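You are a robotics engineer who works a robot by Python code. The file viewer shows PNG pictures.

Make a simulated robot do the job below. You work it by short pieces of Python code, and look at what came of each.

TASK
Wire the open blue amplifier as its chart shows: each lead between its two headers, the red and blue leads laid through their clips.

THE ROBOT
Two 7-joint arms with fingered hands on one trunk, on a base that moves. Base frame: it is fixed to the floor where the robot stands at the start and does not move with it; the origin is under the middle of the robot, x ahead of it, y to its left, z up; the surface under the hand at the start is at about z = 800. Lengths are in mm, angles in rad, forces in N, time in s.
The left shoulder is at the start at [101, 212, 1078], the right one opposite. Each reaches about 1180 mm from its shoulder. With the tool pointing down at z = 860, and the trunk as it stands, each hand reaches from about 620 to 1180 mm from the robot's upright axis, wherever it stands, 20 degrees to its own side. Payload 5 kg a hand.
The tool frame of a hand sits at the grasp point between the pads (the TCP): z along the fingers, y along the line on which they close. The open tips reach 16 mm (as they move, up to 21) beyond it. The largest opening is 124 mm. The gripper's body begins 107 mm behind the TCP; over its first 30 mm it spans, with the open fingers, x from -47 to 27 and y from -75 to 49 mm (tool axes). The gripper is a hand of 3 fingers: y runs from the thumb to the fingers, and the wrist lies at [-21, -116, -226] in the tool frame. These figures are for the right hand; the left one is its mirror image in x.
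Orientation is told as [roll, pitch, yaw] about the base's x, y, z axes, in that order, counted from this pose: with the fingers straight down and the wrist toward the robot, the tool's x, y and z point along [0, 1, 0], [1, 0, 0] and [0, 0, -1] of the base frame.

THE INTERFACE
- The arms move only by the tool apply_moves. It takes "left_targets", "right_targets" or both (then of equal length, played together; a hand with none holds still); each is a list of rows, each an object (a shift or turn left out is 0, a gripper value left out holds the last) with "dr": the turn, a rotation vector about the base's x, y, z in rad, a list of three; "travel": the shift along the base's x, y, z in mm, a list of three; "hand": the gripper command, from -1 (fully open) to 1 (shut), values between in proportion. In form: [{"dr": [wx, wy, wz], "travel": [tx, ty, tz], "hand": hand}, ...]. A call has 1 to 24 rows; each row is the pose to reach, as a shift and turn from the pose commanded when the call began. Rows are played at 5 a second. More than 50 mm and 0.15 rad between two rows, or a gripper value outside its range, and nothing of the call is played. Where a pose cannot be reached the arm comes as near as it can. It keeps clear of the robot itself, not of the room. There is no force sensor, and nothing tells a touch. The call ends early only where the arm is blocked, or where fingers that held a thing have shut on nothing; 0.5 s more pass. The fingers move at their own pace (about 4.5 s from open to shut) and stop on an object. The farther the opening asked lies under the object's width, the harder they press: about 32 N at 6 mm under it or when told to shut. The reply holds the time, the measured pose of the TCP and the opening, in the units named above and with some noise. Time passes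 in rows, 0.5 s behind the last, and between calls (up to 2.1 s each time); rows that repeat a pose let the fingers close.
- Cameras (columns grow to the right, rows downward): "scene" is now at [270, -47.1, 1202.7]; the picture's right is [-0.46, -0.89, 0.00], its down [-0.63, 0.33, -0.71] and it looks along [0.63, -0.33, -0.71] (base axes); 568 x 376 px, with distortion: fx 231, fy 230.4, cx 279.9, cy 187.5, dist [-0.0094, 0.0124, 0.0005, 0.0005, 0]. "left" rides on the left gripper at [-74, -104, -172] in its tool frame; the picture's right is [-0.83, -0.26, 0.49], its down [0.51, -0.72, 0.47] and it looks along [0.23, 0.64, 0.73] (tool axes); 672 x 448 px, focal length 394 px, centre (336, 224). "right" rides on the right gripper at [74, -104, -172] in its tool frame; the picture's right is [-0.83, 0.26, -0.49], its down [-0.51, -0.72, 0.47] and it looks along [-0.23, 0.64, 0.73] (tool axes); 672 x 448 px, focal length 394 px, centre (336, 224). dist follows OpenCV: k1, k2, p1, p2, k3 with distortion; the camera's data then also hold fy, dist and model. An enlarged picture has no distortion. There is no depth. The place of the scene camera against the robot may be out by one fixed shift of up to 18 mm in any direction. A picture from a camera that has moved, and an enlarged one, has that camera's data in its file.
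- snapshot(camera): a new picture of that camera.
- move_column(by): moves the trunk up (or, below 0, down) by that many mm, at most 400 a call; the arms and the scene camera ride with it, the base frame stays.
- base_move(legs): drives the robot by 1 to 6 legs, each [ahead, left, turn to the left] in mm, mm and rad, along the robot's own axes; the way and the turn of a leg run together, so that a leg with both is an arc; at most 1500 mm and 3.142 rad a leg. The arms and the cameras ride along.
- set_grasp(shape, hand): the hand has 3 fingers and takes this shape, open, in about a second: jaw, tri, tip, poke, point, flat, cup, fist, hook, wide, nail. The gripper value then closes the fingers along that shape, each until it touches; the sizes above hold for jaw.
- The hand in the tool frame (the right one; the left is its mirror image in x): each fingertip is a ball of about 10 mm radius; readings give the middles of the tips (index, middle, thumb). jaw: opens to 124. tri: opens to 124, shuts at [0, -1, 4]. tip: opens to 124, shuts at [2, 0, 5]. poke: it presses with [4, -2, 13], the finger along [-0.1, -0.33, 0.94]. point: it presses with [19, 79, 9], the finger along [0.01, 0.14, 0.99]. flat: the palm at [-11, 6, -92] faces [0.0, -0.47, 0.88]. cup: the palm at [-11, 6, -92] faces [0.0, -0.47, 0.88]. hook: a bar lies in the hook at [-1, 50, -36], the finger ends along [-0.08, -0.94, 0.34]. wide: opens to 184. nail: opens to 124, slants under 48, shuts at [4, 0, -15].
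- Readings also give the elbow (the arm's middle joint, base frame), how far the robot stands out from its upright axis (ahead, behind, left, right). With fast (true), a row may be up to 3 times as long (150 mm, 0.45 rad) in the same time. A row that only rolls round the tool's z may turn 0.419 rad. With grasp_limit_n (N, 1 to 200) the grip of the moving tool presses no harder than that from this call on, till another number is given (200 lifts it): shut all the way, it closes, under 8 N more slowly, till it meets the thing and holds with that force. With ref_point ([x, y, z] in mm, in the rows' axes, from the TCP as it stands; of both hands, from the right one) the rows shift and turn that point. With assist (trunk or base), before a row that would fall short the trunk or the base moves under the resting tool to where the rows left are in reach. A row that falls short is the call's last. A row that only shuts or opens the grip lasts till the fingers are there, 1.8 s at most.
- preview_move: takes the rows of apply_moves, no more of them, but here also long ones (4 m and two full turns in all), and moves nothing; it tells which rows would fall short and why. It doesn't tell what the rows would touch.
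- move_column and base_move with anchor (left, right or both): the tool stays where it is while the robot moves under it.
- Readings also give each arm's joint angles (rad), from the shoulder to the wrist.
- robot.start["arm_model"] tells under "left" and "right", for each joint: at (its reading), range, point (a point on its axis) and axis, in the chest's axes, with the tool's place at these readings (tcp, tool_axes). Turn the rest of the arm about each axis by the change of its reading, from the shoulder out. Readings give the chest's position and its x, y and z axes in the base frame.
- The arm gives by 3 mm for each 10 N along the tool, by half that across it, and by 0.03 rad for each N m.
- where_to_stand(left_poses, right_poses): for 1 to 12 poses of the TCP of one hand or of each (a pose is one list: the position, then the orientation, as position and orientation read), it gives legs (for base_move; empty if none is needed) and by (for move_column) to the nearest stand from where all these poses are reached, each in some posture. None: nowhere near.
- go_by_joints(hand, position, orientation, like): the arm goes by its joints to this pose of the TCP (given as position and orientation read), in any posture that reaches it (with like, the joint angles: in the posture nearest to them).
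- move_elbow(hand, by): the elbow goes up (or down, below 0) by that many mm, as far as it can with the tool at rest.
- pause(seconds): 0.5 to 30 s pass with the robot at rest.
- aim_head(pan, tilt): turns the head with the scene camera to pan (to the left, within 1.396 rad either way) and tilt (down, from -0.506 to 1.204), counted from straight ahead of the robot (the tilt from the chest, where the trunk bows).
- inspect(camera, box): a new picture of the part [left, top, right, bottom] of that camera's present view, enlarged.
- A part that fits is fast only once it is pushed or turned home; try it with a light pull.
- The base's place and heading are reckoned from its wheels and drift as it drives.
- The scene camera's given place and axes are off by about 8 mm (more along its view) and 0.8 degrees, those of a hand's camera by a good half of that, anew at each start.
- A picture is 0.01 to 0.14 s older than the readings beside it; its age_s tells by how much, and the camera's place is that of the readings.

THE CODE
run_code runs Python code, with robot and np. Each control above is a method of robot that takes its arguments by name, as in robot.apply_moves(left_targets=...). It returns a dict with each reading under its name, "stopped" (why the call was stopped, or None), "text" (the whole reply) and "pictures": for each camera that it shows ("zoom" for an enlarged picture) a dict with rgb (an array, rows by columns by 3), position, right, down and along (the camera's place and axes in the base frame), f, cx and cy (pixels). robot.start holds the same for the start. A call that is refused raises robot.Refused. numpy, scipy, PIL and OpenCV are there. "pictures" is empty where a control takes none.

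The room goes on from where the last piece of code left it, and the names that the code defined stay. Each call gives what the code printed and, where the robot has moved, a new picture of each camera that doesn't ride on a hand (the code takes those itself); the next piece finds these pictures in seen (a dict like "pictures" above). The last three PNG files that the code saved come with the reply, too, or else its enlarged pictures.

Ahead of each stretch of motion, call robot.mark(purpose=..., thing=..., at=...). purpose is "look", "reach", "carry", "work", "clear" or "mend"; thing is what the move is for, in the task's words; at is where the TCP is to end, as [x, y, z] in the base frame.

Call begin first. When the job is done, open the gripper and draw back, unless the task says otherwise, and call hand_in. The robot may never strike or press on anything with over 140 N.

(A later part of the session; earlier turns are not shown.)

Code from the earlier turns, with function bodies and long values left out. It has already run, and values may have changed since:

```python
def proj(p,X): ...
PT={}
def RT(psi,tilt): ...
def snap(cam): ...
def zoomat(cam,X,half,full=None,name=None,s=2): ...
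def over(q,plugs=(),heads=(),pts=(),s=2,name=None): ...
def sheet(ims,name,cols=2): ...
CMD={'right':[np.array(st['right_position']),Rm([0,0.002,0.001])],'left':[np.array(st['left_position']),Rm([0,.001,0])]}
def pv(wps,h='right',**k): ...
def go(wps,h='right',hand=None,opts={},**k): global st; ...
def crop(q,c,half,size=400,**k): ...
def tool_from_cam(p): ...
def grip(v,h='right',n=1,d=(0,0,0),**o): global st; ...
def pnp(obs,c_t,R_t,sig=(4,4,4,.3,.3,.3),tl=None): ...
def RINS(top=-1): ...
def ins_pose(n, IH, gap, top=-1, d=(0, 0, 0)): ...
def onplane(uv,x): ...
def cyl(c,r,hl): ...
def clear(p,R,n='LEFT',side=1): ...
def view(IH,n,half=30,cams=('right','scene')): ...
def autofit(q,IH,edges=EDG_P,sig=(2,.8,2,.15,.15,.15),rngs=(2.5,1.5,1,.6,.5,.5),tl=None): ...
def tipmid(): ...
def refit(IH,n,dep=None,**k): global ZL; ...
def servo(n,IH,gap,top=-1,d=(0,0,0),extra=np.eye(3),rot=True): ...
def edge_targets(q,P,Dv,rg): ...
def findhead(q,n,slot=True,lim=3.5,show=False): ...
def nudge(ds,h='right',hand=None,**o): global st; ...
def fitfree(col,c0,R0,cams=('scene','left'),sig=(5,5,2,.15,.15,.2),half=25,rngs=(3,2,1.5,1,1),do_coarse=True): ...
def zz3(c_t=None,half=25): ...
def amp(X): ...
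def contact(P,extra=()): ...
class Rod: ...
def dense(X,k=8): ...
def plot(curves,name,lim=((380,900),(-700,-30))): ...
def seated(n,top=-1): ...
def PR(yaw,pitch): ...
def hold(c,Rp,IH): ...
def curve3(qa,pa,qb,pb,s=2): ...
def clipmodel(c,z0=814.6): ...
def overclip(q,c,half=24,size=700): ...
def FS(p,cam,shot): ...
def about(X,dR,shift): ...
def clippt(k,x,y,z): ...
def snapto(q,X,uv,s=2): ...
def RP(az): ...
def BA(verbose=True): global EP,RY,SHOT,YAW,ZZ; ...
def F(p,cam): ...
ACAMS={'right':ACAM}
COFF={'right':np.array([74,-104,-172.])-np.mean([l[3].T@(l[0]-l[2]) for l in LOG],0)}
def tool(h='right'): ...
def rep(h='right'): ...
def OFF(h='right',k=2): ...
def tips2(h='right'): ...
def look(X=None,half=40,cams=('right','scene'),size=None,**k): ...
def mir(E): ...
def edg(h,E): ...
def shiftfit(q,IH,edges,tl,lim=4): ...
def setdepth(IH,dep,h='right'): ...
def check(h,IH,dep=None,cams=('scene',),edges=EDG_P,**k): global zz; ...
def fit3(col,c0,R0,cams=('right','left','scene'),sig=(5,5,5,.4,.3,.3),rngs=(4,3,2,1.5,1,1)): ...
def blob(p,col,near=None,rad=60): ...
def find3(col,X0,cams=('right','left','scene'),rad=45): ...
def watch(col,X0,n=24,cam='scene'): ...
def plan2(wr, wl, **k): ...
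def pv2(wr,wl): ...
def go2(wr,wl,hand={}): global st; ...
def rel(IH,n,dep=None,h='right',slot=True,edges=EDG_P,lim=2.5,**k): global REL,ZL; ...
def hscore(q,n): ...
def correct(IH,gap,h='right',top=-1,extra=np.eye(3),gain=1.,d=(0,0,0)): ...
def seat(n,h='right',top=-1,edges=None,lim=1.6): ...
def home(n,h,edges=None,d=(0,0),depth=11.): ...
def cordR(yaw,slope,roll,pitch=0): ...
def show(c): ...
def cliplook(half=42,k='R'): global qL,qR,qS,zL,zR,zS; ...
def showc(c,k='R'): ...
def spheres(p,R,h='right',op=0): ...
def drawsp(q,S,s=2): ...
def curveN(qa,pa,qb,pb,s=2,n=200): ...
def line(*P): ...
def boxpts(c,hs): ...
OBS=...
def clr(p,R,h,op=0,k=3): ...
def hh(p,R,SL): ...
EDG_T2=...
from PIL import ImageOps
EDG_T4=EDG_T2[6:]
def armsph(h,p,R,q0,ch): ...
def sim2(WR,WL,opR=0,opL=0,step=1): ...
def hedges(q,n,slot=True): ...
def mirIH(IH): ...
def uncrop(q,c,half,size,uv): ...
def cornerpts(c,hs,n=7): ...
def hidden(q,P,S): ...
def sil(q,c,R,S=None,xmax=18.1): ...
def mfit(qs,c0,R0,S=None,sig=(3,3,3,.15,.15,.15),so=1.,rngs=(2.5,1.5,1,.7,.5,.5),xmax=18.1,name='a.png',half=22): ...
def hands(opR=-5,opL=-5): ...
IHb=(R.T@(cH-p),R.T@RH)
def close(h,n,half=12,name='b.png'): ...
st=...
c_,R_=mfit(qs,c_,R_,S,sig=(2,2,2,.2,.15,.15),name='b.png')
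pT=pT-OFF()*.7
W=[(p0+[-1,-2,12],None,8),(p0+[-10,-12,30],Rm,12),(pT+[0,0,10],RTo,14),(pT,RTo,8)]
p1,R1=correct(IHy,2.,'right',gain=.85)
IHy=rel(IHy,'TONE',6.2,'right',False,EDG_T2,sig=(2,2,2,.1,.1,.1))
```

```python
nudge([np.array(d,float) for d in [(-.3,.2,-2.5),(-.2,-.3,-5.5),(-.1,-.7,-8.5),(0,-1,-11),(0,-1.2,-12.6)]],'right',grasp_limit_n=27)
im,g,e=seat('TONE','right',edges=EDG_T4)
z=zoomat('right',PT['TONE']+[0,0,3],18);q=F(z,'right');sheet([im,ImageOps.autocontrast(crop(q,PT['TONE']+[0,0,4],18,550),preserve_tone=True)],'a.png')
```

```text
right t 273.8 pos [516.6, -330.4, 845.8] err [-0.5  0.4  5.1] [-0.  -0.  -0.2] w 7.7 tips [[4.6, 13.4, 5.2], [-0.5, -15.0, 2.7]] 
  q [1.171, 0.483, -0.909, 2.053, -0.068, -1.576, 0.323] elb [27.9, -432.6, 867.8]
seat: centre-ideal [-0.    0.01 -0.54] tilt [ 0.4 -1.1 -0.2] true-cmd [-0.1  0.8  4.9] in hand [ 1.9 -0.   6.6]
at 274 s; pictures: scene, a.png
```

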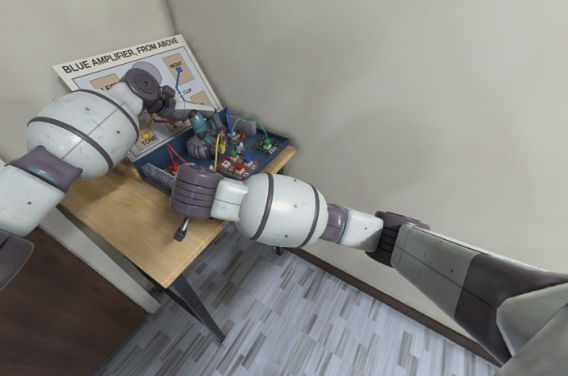

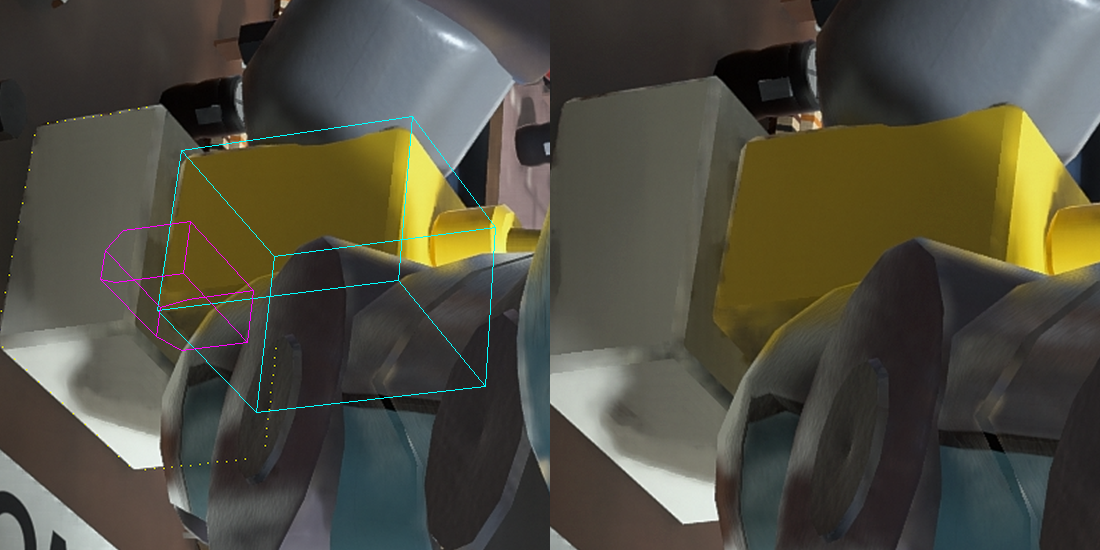

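```python
nudge([np.array(d,float) for d in [(0,.4,4),(0,.9,7.9)]],'right')
im,g,e=seat('TONE','right',edges=EDG_T4);print(st['left_width'],st['left_fingertips'])
z=zoomat('right',PT['TONE']+[0,0,3],18);q=F(z,'right');sheet([im,ImageOps.autocontrast(crop(q,PT['TONE']+[0,0,4],18,550),preserve_tone=True)],'a.png')
```

```text
right t 274.5 pos [515.7, -328.9, 847.1] err [-0.8  1.  -2. ] [ 0.   0.3 -0.2] w 7.4 tips [[4.1, 12.6, 5.0], [0.7, -15.2, 3.4]] 
  q [1.175, 0.482, -0.908, 2.054, -0.063, -1.585, 0.318] elb [31.9, -431.0, 866.2]
seat: centre-ideal [-0.02  0.01 -0.36] tilt [ 0.9 -1.  -0.4] true-cmd [-0.6  0.8 -1.4] in hand [2.  0.3 8.3]
8.3 [[-3.1, 12.8, 6.2], [13.4, -2.7, -72.8], [-2.2, -17.9, 4.2]]
at 275 s; pictures: scene, a.png
```

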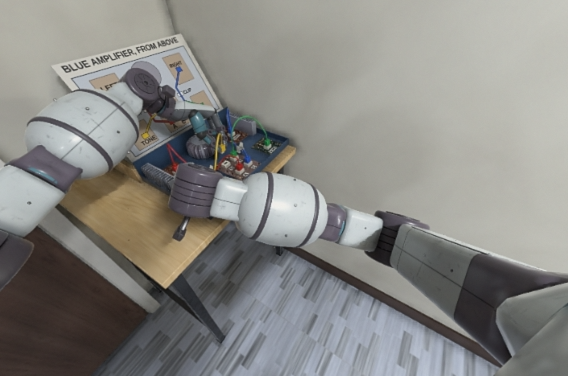

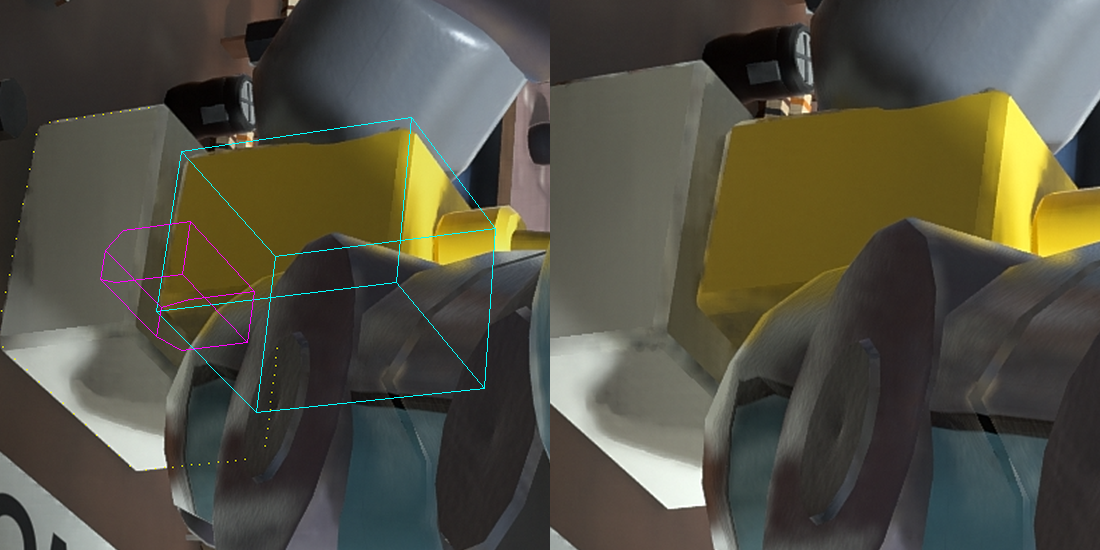

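```python
OBS['yc']=(line(PT['TONE']+[0,0,20],(520,-338,900),(540,-370,955),(570,-415,965),(585,-445,920)),2);OBS['pT']=(cornerpts(PT['TONE']+[0,0,10],(7,9,10)),0);OBS['pE']=(cornerpts(PT['ECHO']+[0,0,10],(7,9,10)),0)
RP3=RT(26,-28);pP=np.array([440,-600,905.]);pr,Rr=CMD['right']
cam=pP+RP3@COFF['right'];A=RP3@ACAMS['right'].T;q=dict(F(snap('right'),'right'));q.update(position=cam,right=A[:,0],down=A[:,1],along=A[:,2])
tg=PT['B']+np.array([[0,0,0],[0,0,20],[0,0,60],[0,8,0],[0,-8,0]]);print(cam,proj(q,tg),hidden(q,tg,spheres(pP,RP3)))
pB,RB=ins_pose('B',IHb,3)
for k in ('redA','bluC','pA','pC','gh'):
    P=OBS[k][0];print(k,hidden(q,tg,np.c_[P,np.full(len(P),4.)]))
W=[(pr+[0,10,22],None,11),(pr+[-8,36,58],None,22),(np.array([430,-320,935.]),RT(0,-33),35),(np.array([425,-480,935.]),RT(15,-30),42),(pP,RP3,35)]
sim2(W,[(CMD['left'][0],None)]*5,2,-8,2);pv(W)
```

```text
[ 282.653 -514.09  1022.183] [[284.394  67.392]
 [302.802  57.818]
 [343.554  36.62 ]
 [280.93   57.879]
 [287.824  76.81 ]] [False False False False False]
redA [False False False False False]
bluC [False False False False False]
pA [False False False False False]
pC [False False False False False]
gh [False False False False False]
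0 [ 517. -328.  853.] [(2, 'pT', 8)] [ 590. -450.  898.] [(9, 'yc', 8)] arms 83.0 ymin -499.0 m 0.42 0.57 e 0.0
2 [ 516. -319.  873.] [(12, 'pT', 8)] [ 590. -450.  898.] [(9, 'yc', 8)] arms 79.0 ymin -497.0 m 0.37 0.57 e 0.001
4 [ 505. -298.  905.] [(27, 'yc', 0)] [ 590. -450.  898.] [(9, 'yc', 8)] arms 53.0 ymin -492.0 m 0.27 0.57 e 0.0
6 [ 449. -314.  928.] [(49, 'yc', 0)] [ 590. -450.  898.] [(9, 'yc', 8)] arms 86.0 ymin -516.0 m 0.16 0.57 e 0.0
8 [ 428. -373.  935.] [(60, 'yc', 1)] [ 590. -450.  898.] [(9, 'yc', 8)] arms 121.0 ymin -555.0 m 0.25 0.57 e 0.0
10 [ 426. -455.  935.] [(81, 'yc', 2)] [ 590. -450.  898.] [(9, 'yc', 8)] arms 117.0 ymin -589.0 m 0.34 0.57 e 0.0
12 [ 431. -527.  923.] [(78, 'wall', 0)] [ 590. -450.  898.] [(9, 'yc', 8)] arms 123.0 ymin -605.0 m 0.48 0.57 e 0.0
14 [ 438. -588.  908.] [(62, 'wall', 0)] [ 590. -450.  898.] [(9, 'yc', 8)] arms 131.0 ymin -631.0 m 0.65 0.57 e 0.0
15 [ 440. -600.  905.] [(58, 'wall', 0)] [ 590. -450.  898.] [(9, 'yc', 8)] arms 135.0 ymin -641.0 m 0.68 0.57 e 0.0
16 every row is in reach
right fingertips at the last pose, as now bent (base frame): [[450.0, -593.0, 898.0], [428.0, -580.0, 973.0], [427.0, -607.0, 901.0]]
at 275 s; pictures: scene
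```

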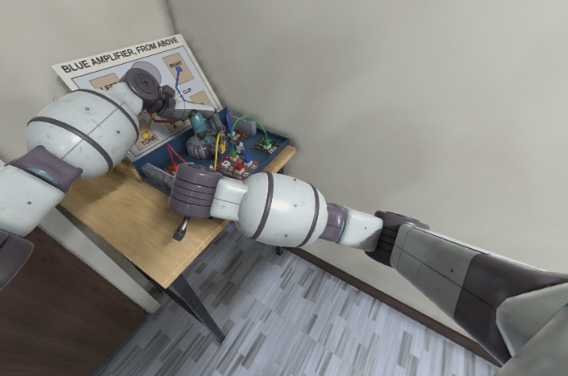

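```python
robot.mark(purpose='clear',thing='yellow lead plug in header TONE',at=list(map(float,pP)))
grip(.6,'right',1,np.array((0,0,-2.)),grasp_limit_n=200)
go(W,'right');rep('left')
def viewsB(c,cams=('right','scene','left'),slot=True,half=40):
    qs=[]
    for k in cams:
        z=zoomat(k,(c+PT['B'])/2 if k!='left' else c,half if k!='left' else 25);q=F(z,k)
        if k!='left':
            X,uv=findhead(q,'B',slot,3.);print(k,'head shift',(X-PT['B']).round(1));q['position']=q['position']+PT['B']-X;q['heads']=[PT['B']]
        qs.append(q)
    return qs
qs=viewsB(c_);S=np.r_[hands(5,-8),np.c_[OBS['redA'][0],np.full((len(OBS['redA'][0]),2),3.5)]]
cB,RBp=mfit(qs,c_,R_,S,sig=(2,2,2,.2,.15,.15),so=.6,half=26)
p,R=tool('left');IHb=(R.T@(cB-p),R.T@RBp);print(IHb)
over(qs[0],[(cB,RBp)],heads=[PT['B']],s=2,name='b.png')
```

```text
right t 275.2 pos [515.8, -328.7, 846.7] err [-0.4  0.9 -0. ] [ 0.   0.2 -0.2] w 11.1 tips [[4.4, 13.9, 3.9], [1.0, -16.5, 3.3]] 
  q [1.173, 0.482, -0.908, 2.053, -0.065, -1.581, 0.318] elb [30.6, -432.0, 866.6]
right t 279.3 pos [440.1, -597.3, 904.9] err [-0.4  1.9 -0.2] [0.1 0.4 0.2] w 24.1 tips [[3.0, 22.3, 4.9], [-0.7, -23.6, 3.2]] 
  q [1.145, 0.918, -0.459, 1.827, 1.016, -1.154, -0.6] elb [-120.8, -548.2, 973.4]
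left t 279.3 pos [589.3, -449.0, 898.8] err [ 0.3  0.8 -0.2] [ 0.2 -0.2 -0.2] w 8.3 tips [[-3.1, 12.8, 6.2], [-1.1, -17.6, 4.1]] 
  q [1.749, 0.164, -1.1, 0.956, 1.634, -1.185, -0.11] elb [502.4, 69.7, 1055.6]
right head shift [-0.7  0.8 -0.8]
scene head shift [-0.1 -0.1 -0.1]
mfit med 0.09 [107, 85, 47] c [ 585.16 -447.1   891.16] vs upright [5.4 1.1 7.6] offs [-0.1 -0.5  0.2 -0.4 -0.4 -0.   0.4  0.7 -0.2]
(array([-1.173, -2.559,  7.793]), array([[ 0.487,  0.009, -0.873],
       [-0.04 ,  0.999, -0.011],
       [ 0.873,  0.04 ,  0.487]]))
at 279 s; pictures: scene, a.png, b.png
```

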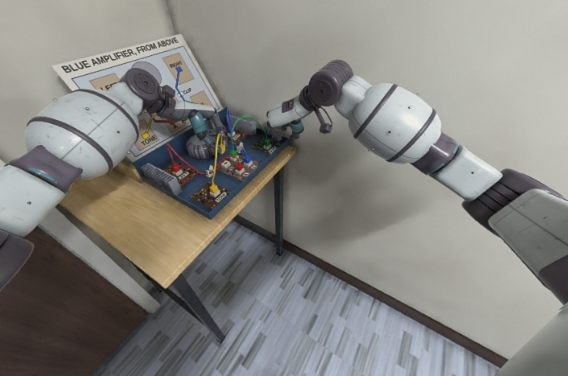

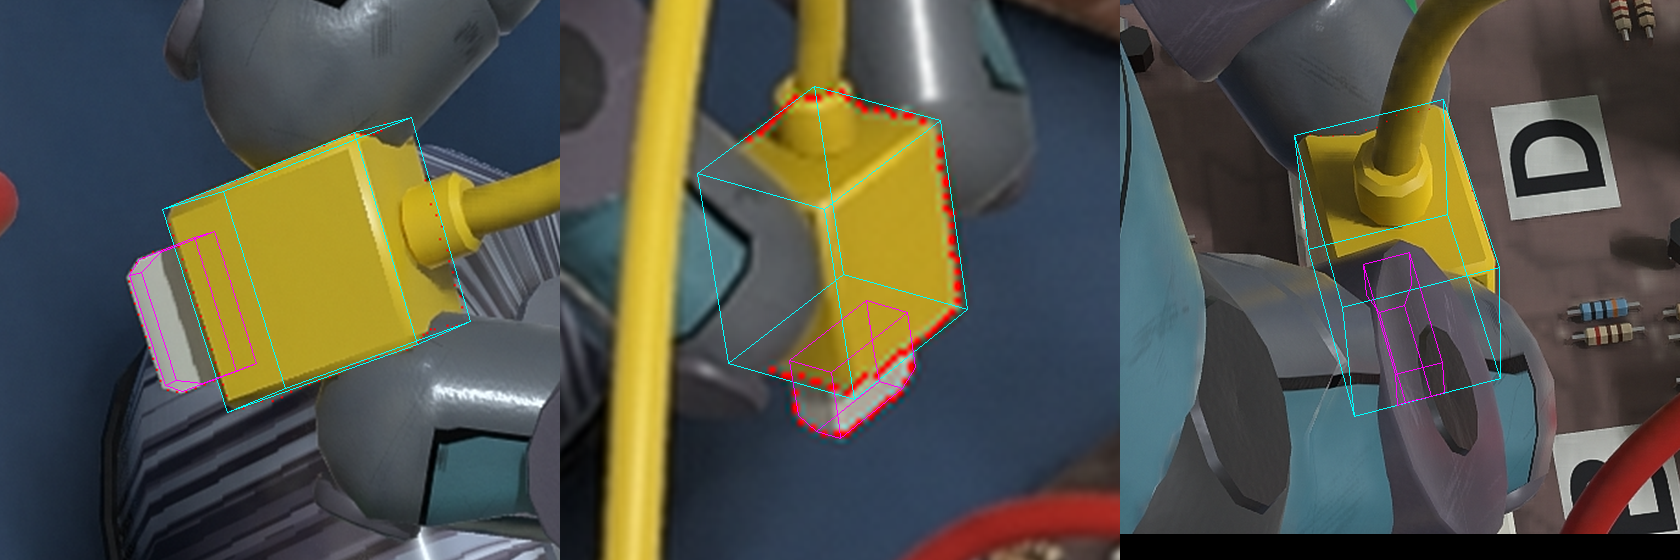

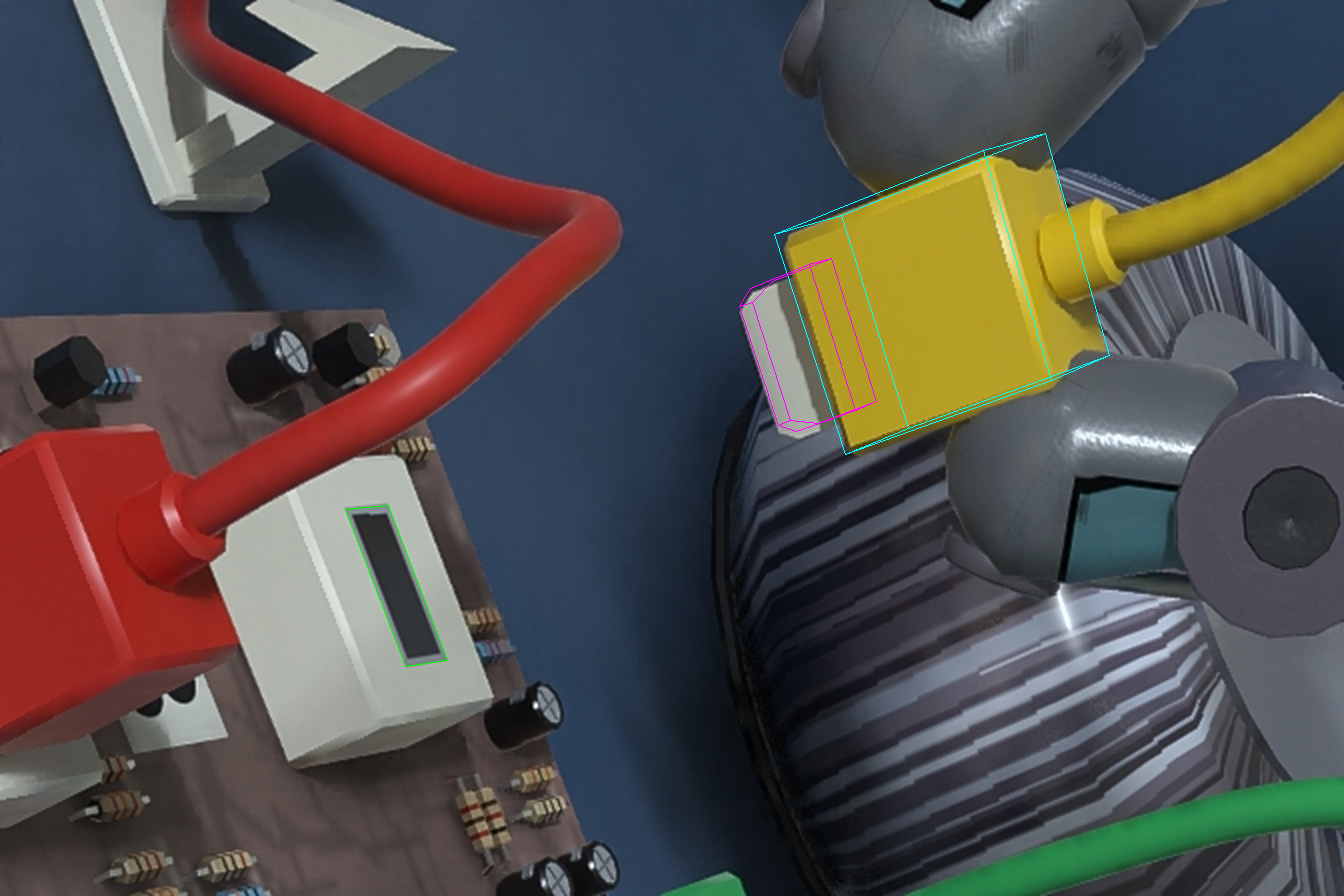

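```python
REL=cB+18*RBp[:,0]-PT['B'];print(REL)
p1,R1=correct(IHb,4.,'left')
for g in (25,12,0,-12): print(g,clr(p1+OFF('left')+[0,0,g],R1,'left',-12,3),clr(p1+OFF('left')+[0,0,g],R1,'left',-4,3))
robot.mark(purpose='carry',thing='yellow lead plug to header B',at=list(map(float,p1)))
go([(p1+[1.5,0,24],R1,10),(p1,R1,9)],'left')
p,R=tool('left');c=p+R@IHb[0]
def Socc(): return np.r_[hands(5,-8),np.c_[OBS['redA'][0],np.full((len(OBS['redA'][0]),2),3.5)]]
qs=viewsB(c,slot=False,half=32);cB,RBp=mfit(qs,c,R@IHb[1],Socc(),sig=(2,2,2,.1,.1,.1),so=.35,half=26);REL=cB+18*RBp[:,0]-PT['B'];print('tip-slot',REL)
over(qs[0],[(cB,RBp)],heads=[PT['B']],s=2,name='b.png')
```

```text
[ 2.409  2.987 42.564]
25 [(9, 'gh', 1), (10, 'redA', 8), (16, 'yc', 9)] [(6, 'gh', 1), (9, 'redA', 8), (18, 'yc', 9)]
12 [(5, 'redA', 8), (8, 'gh', 1), (18, 'pD', 0)] [(4, 'redA', 8), (5, 'gh', 1), (15, 'pD', 0)]
0 [(6, 'redA', 8), (7, 'gh', 1), (11, 'pD', 0)] [(4, 'redA', 8), (5, 'gh', 1), (7, 'pD', 0)]
-12 [(3, 'pD', 1), (7, 'gh', 1), (7, 'redA', 8)] [(1, 'pD', 0), (4, 'gh', 1), (5, 'redA', 8)]
left t 280.9 pos [586.2, -451.3, 860.7] err [-0.1 -0.   0.3] [ 0.  -0.  -0.1] w 8.3 tips [[-3.1, 12.8, 6.2], [-1.1, -17.6, 4.1]] 
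  q [1.691, 0.127, -1.045, 0.873, 1.686, -1.192, -0.368] elb [486.4, 58.1, 1030.6]
right head shift [-0.7  0.7 -0.8]
scene head shift [-0.1 -0.  -0.1]
mfit med 0.1 [100, 74, 47] c [ 581.37 -449.06  852.41] vs upright [-0.3  2.3 -1.1] offs [-0.1 -0.1  0.1  0.1  0.1 -0.  -0.   0.  -0.1]
tip-slot [-1.655 -0.745  3.748]
at 281 s; pictures: scene, a.png, b.png
```

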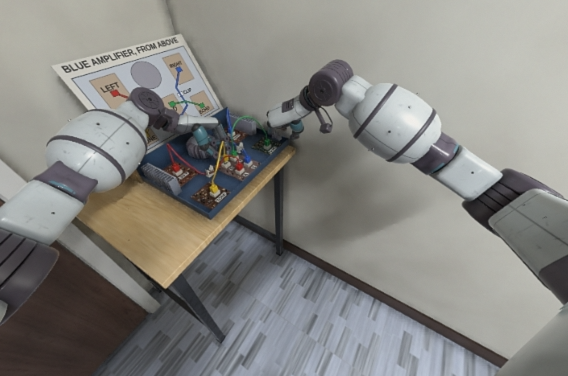

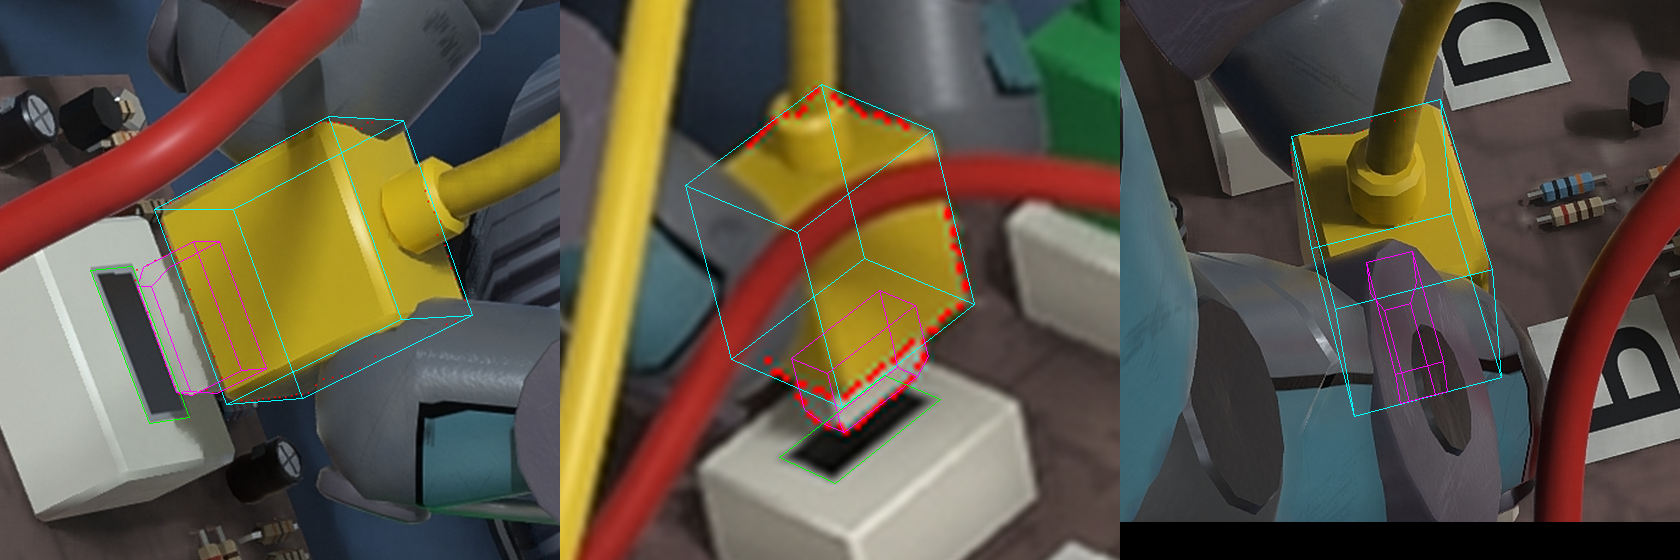

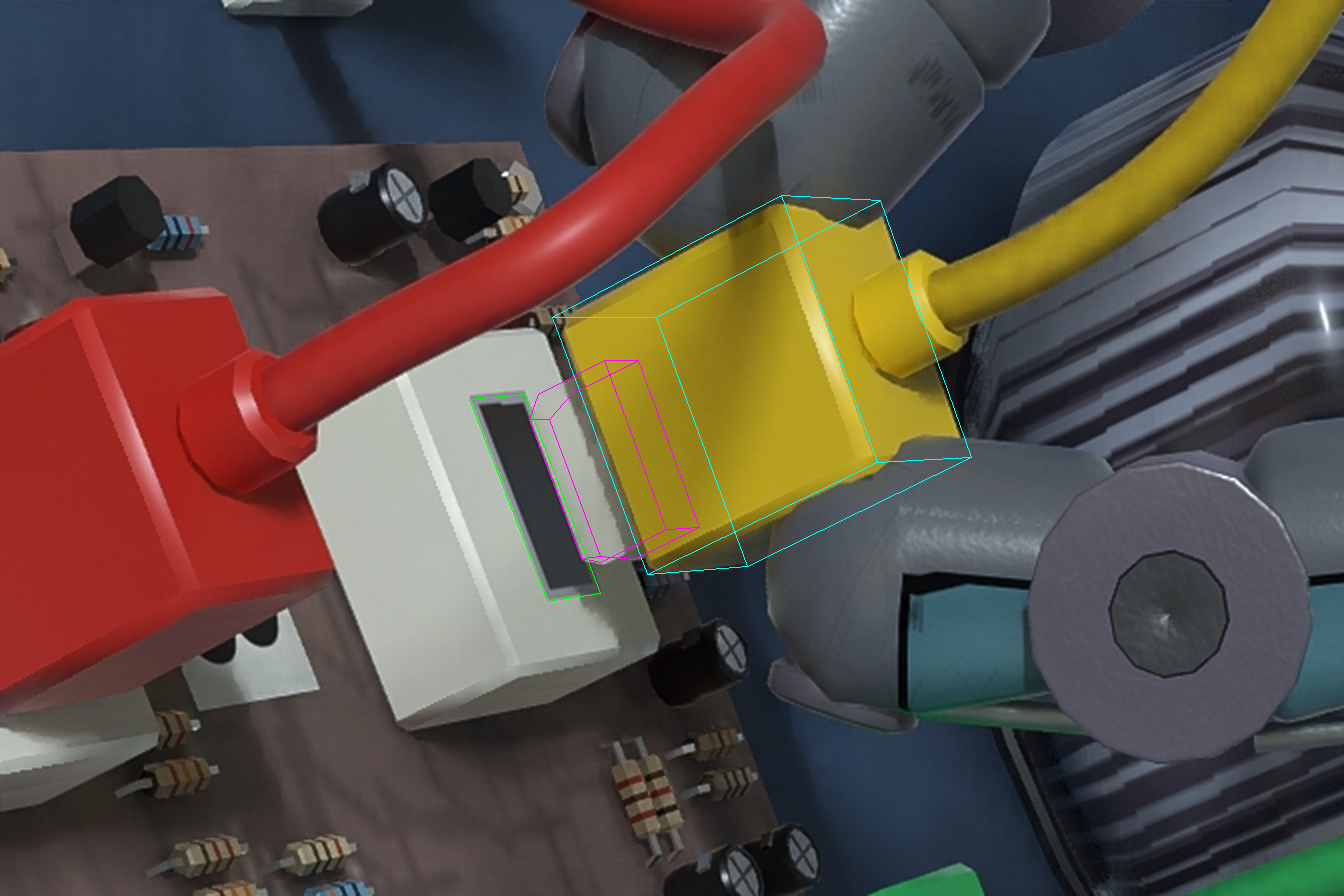

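```python
p,R=tool('left');IHb=(R.T@(cB-p),R.T@RBp)
p1,R1=correct(IHb,1.5,'left',gain=.6,d=(-.25,0,0))
robot.mark(purpose='work',thing='yellow lead plug into header B',at=list(map(float,p1-[0,0,9.5])))
go([(p1,R1,2.5),(p1-[0,0,2.6],R1,2.6)],'left',smooth=False)
p,R=tool('left');c=p+R@IHb[0]
qs=viewsB(c,slot=False,half=32);cB,RBp=mfit(qs,c,R@IHb[1],Socc(),sig=(2,2,2,.1,.1,.1),so=.35,half=26,xmax=15.5);REL=cB+18*RBp[:,0]-PT['B'];print('tip-slot',REL)
sheet([ImageOps.autocontrast(crop(q,PT['B']+[0,0,2],14,700),preserve_tone=True) for q in qs[:2]],'b.png')
```

```text
left t 281.8 pos [587.0, -452.0, 856.1] err [ 0.1 -0.9  0.4] [ 0.2  0.  -0. ] w 8.3 tips [[-3.1, 12.8, 6.2], [-1.3, -18.2, 3.9]] 
  q [1.688, 0.136, -1.054, 0.897, 1.663, -1.171, -0.349] elb [487.5, 63.0, 1032.2]
right head shift [-0.7  0.8 -0.8]
scene head shift [-0.1 -0.  -0.1]
mfit med 0.05 [83, 56, 48] c [ 582.54 -448.87  848.39] vs upright [-0.6  2.9  0.1] offs [-0.  -0.1  0.2 -0.1 -0.1 -0.   0.1  0.2 -0.1]
tip-slot [-0.679 -0.626 -0.263]
at 282 s; pictures: scene, a.png, b.png
```

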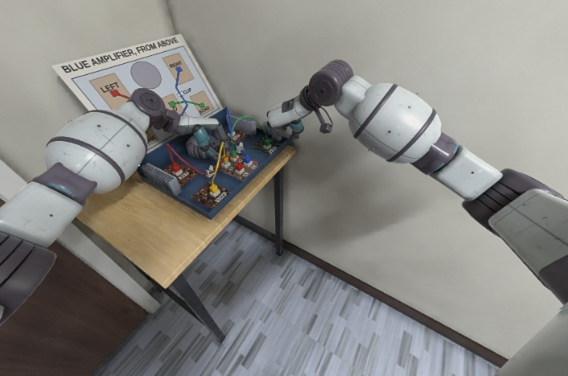

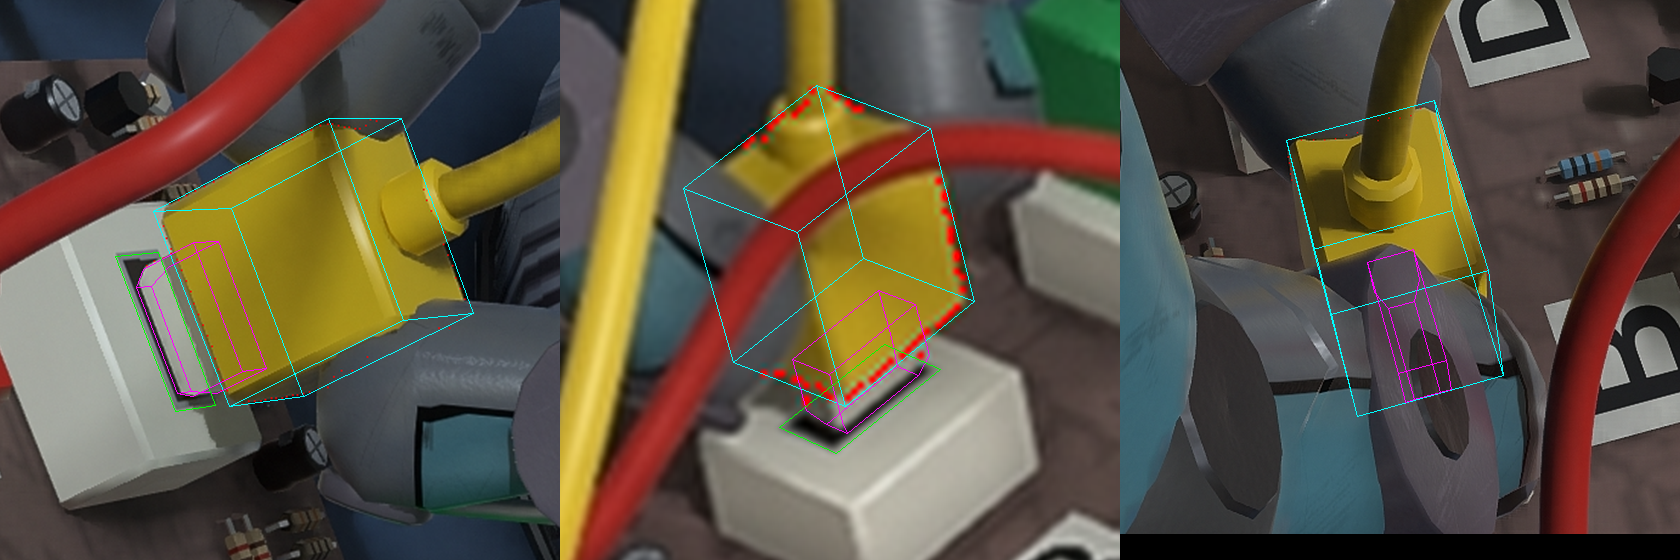

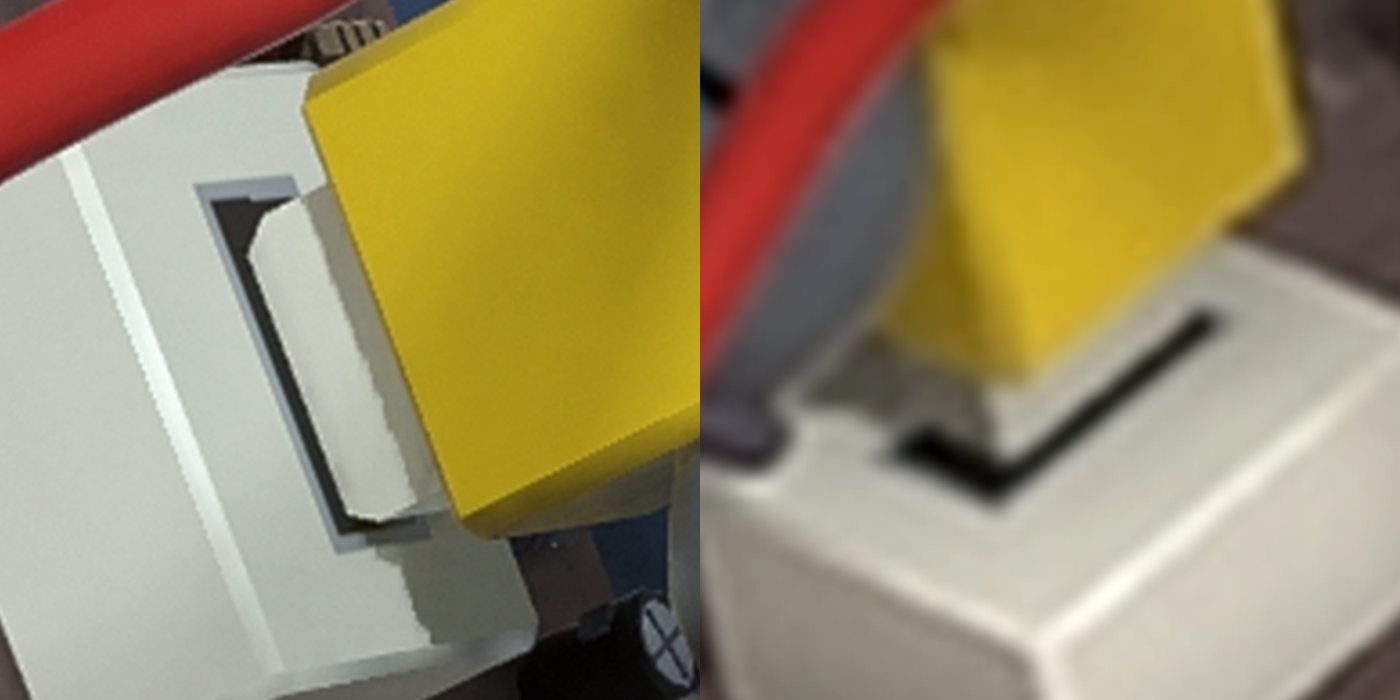

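```python
nudge([np.array(d,float) for d in [(.5,.75,-.4),(.5,.75,-3),(.3,.75,-6),(0,.75,-9),(-.4,.75,-11.5),(-.7,.75,-13.3)]],'left',grasp_limit_n=26)
def seatB():
    c=PT['B']+[0,0,10];qs=viewsB(c,slot=False,half=32);cB,RBp=mfit(qs,c,RINS(),Socc(),sig=(.5,.5,4,.05,.05,.05),so=.35,half=26,xmax=9,rngs=(3.5,2.5,1.5,1,.7,.5));print('centre-ideal',cB-c)
    sheet([ImageOps.autocontrast(crop(q,PT['B']+[0,-8,8],30,700),preserve_tone=True) for q in qs[:2]],'b.png')
seatB()
```

```text
left t 283.3 pos [587.1, -450.2, 847.0] err [0.7 0.4 5. ] [-0.1  0.  -0. ] w 8.2 tips [[-3.1, 12.8, 6.2], [-1.3, -18.2, 3.9]] 
  q [1.676, 0.134, -1.051, 0.888, 1.66, -1.166, -0.361] elb [484.9, 63.2, 1024.6]
right head shift [-0.6  0.7 -0.7]
scene head shift [-0.2  0.1 -0.3]
mfit med 0.09 [74, 52, 50] c [ 582.07 -447.77  839.25] vs upright [-0.5  3.   1. ] offs [ 0.5 -0.1  0.8 -0.5  0.1 -0.6 -0.1  0.3 -0.2]
centre-ideal [-0.228  0.65  -1.424]
at 283 s; pictures: scene, a.png, b.png
```

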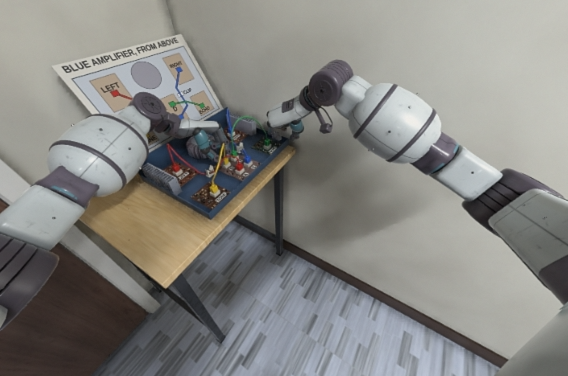

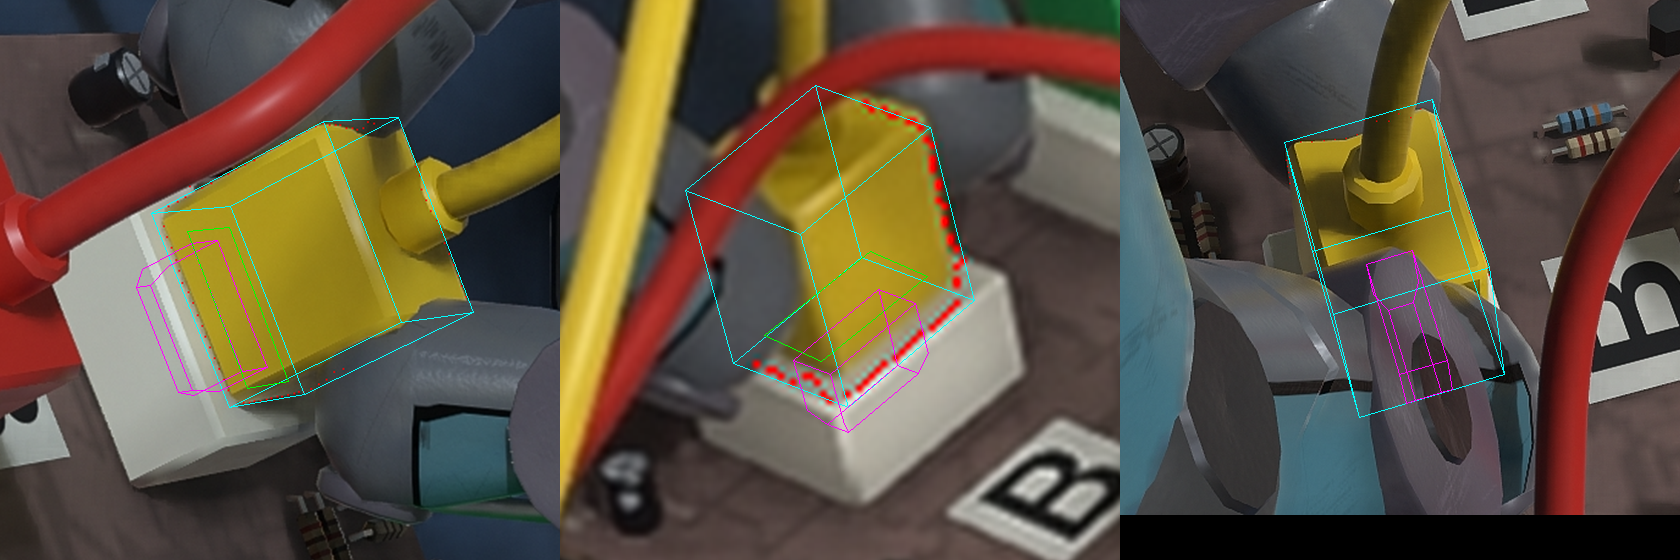

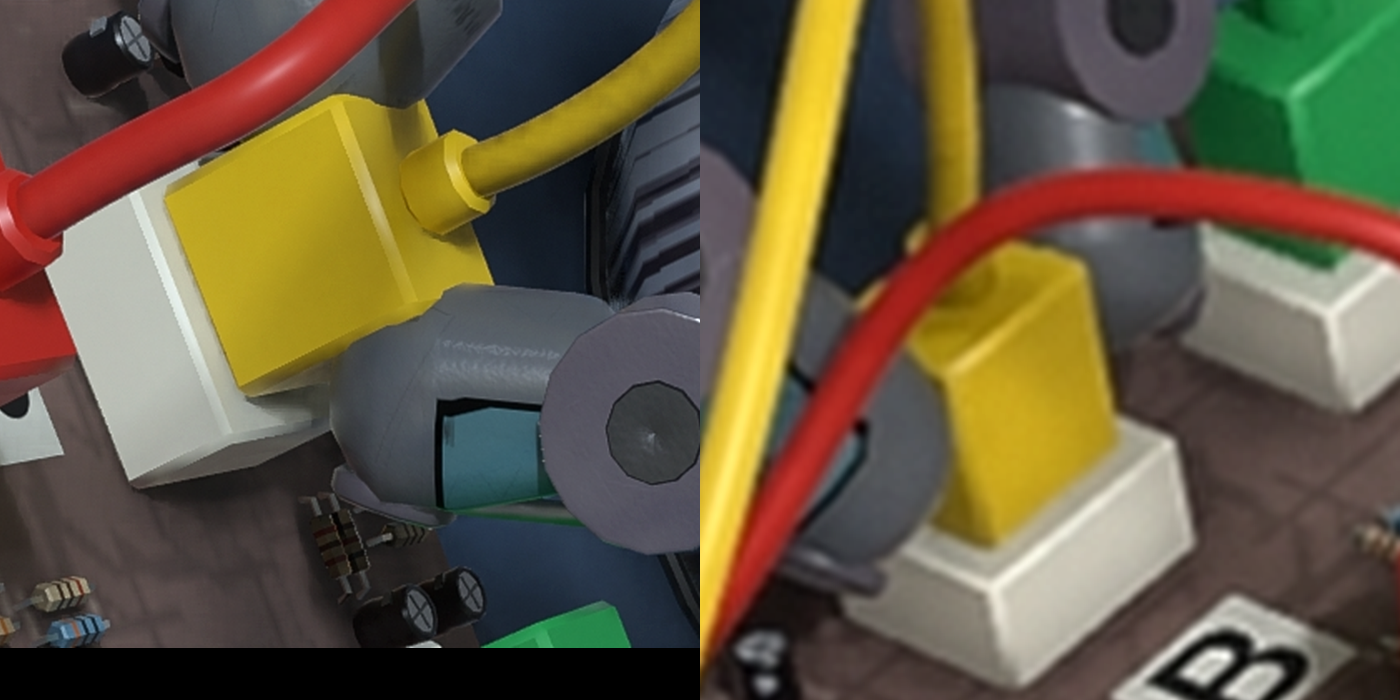

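```python
nudge([np.array(d,float) for d in [(.5,0,4),(1,.2,7.6)]],'left')
def seatX(n,cams=('right',),name='a.png',S=None):
    c=PT[n]+[0,0,10];qs=[]
    for k in cams:
        q=F(zoomat(k,c-[0,0,4],30),k);X,uv=findhead(q,n,False,2.);q['position']=q['position']+PT[n]-X;qs.append(q)
    cB,RBp=mfit(qs,c,RINS(),Socc() if S is None else S,sig=(.1,.1,3,.01,.01,.01),so=.1,half=24,xmax=9,rngs=(1.5,1,.7,.5),name=name);print(n,'centre-ideal',(cB-c).round(2))
seatX('B',('right','scene'))
```

```text
left t 283.8 pos [588.1, -450.5, 848.7] err [ 0.2 -0.9 -1. ] [0.1 0.1 0.1] w 8.1 tips [[-3.1, 12.8, 6.2], [-1.6, -18.9, 4.8]] 
  q [1.677, 0.134, -1.051, 0.892, 1.656, -1.169, -0.356] elb [487.1, 64.2, 1023.7]
mfit med 0.06 [79, 48] c [ 582.38 -448.18  840.35] vs upright [-0.3 -0.   0.2] offs [-0.   0.1 -0.   0.1  0.1  0. ]
B centre-ideal [ 0.08  0.24 -0.32]
at 284 s; pictures: scene, a.png
```

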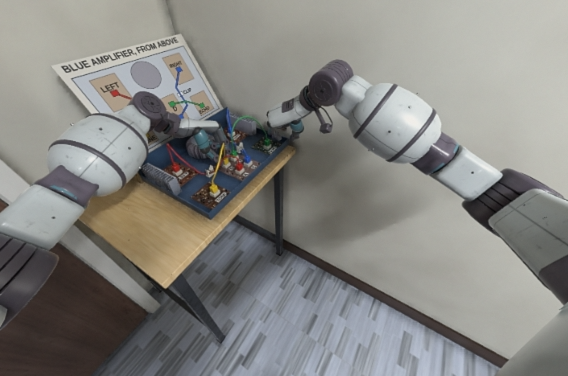

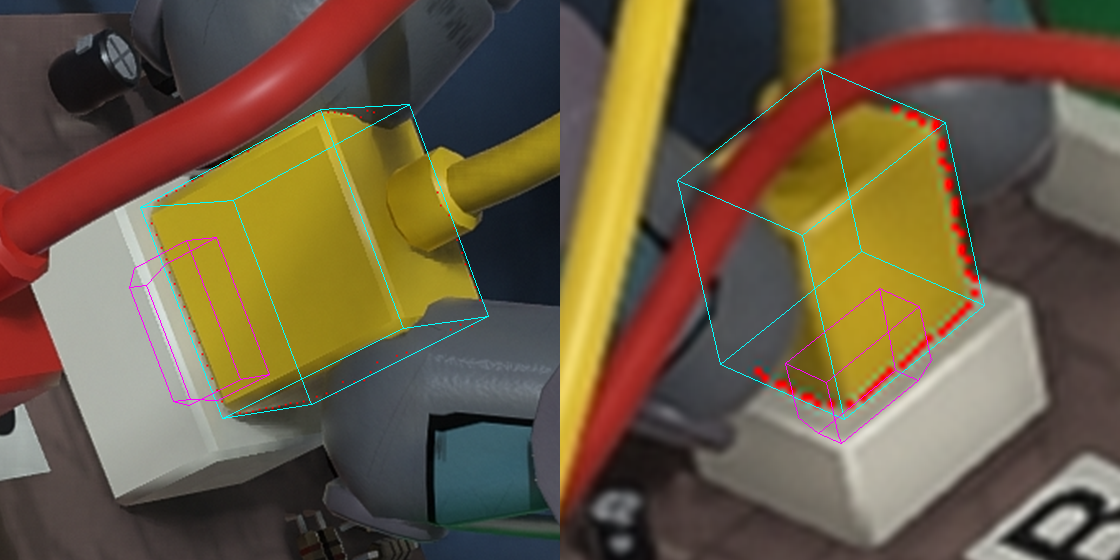

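```python
nudge([np.array((.1,0,1.2))],'left');seatX('B',('right','scene'))
p,R=tool('left');print(p-CMD['left'][0])
# room between the index finger and D's plug
qa=F(zoomat('right',PT['B']+[0,-22,18],30,name='b.png'),'right');qb=F(zoomat('left',PT['B']+[0,-22,18],30,name='c.png'),'left')
```

```text
left t 284.4 pos [588.3, -450.5, 849.1] err [ 0.3 -0.8 -1.8] [0.1 0.1 0. ] w 7.7 tips [[-3.1, 12.8, 6.2], [-0.5, -19.1, 3.8]] 
  q [1.677, 0.136, -1.049, 0.894, 1.655, -1.171, -0.354] elb [487.1, 64.2, 1023.7]
mfit med 0.08 [80, 48] c [ 582.4  -448.1   840.64] vs upright [-0.5 -0.1  0. ] offs [-0.   0.1  0.   0.1  0.2 -0. ]
B centre-ideal [ 0.1   0.32 -0.03]
[-0.151 -0.81  -1.913]
at 284 s; pictures: scene, a.png, b.png, c.png
```

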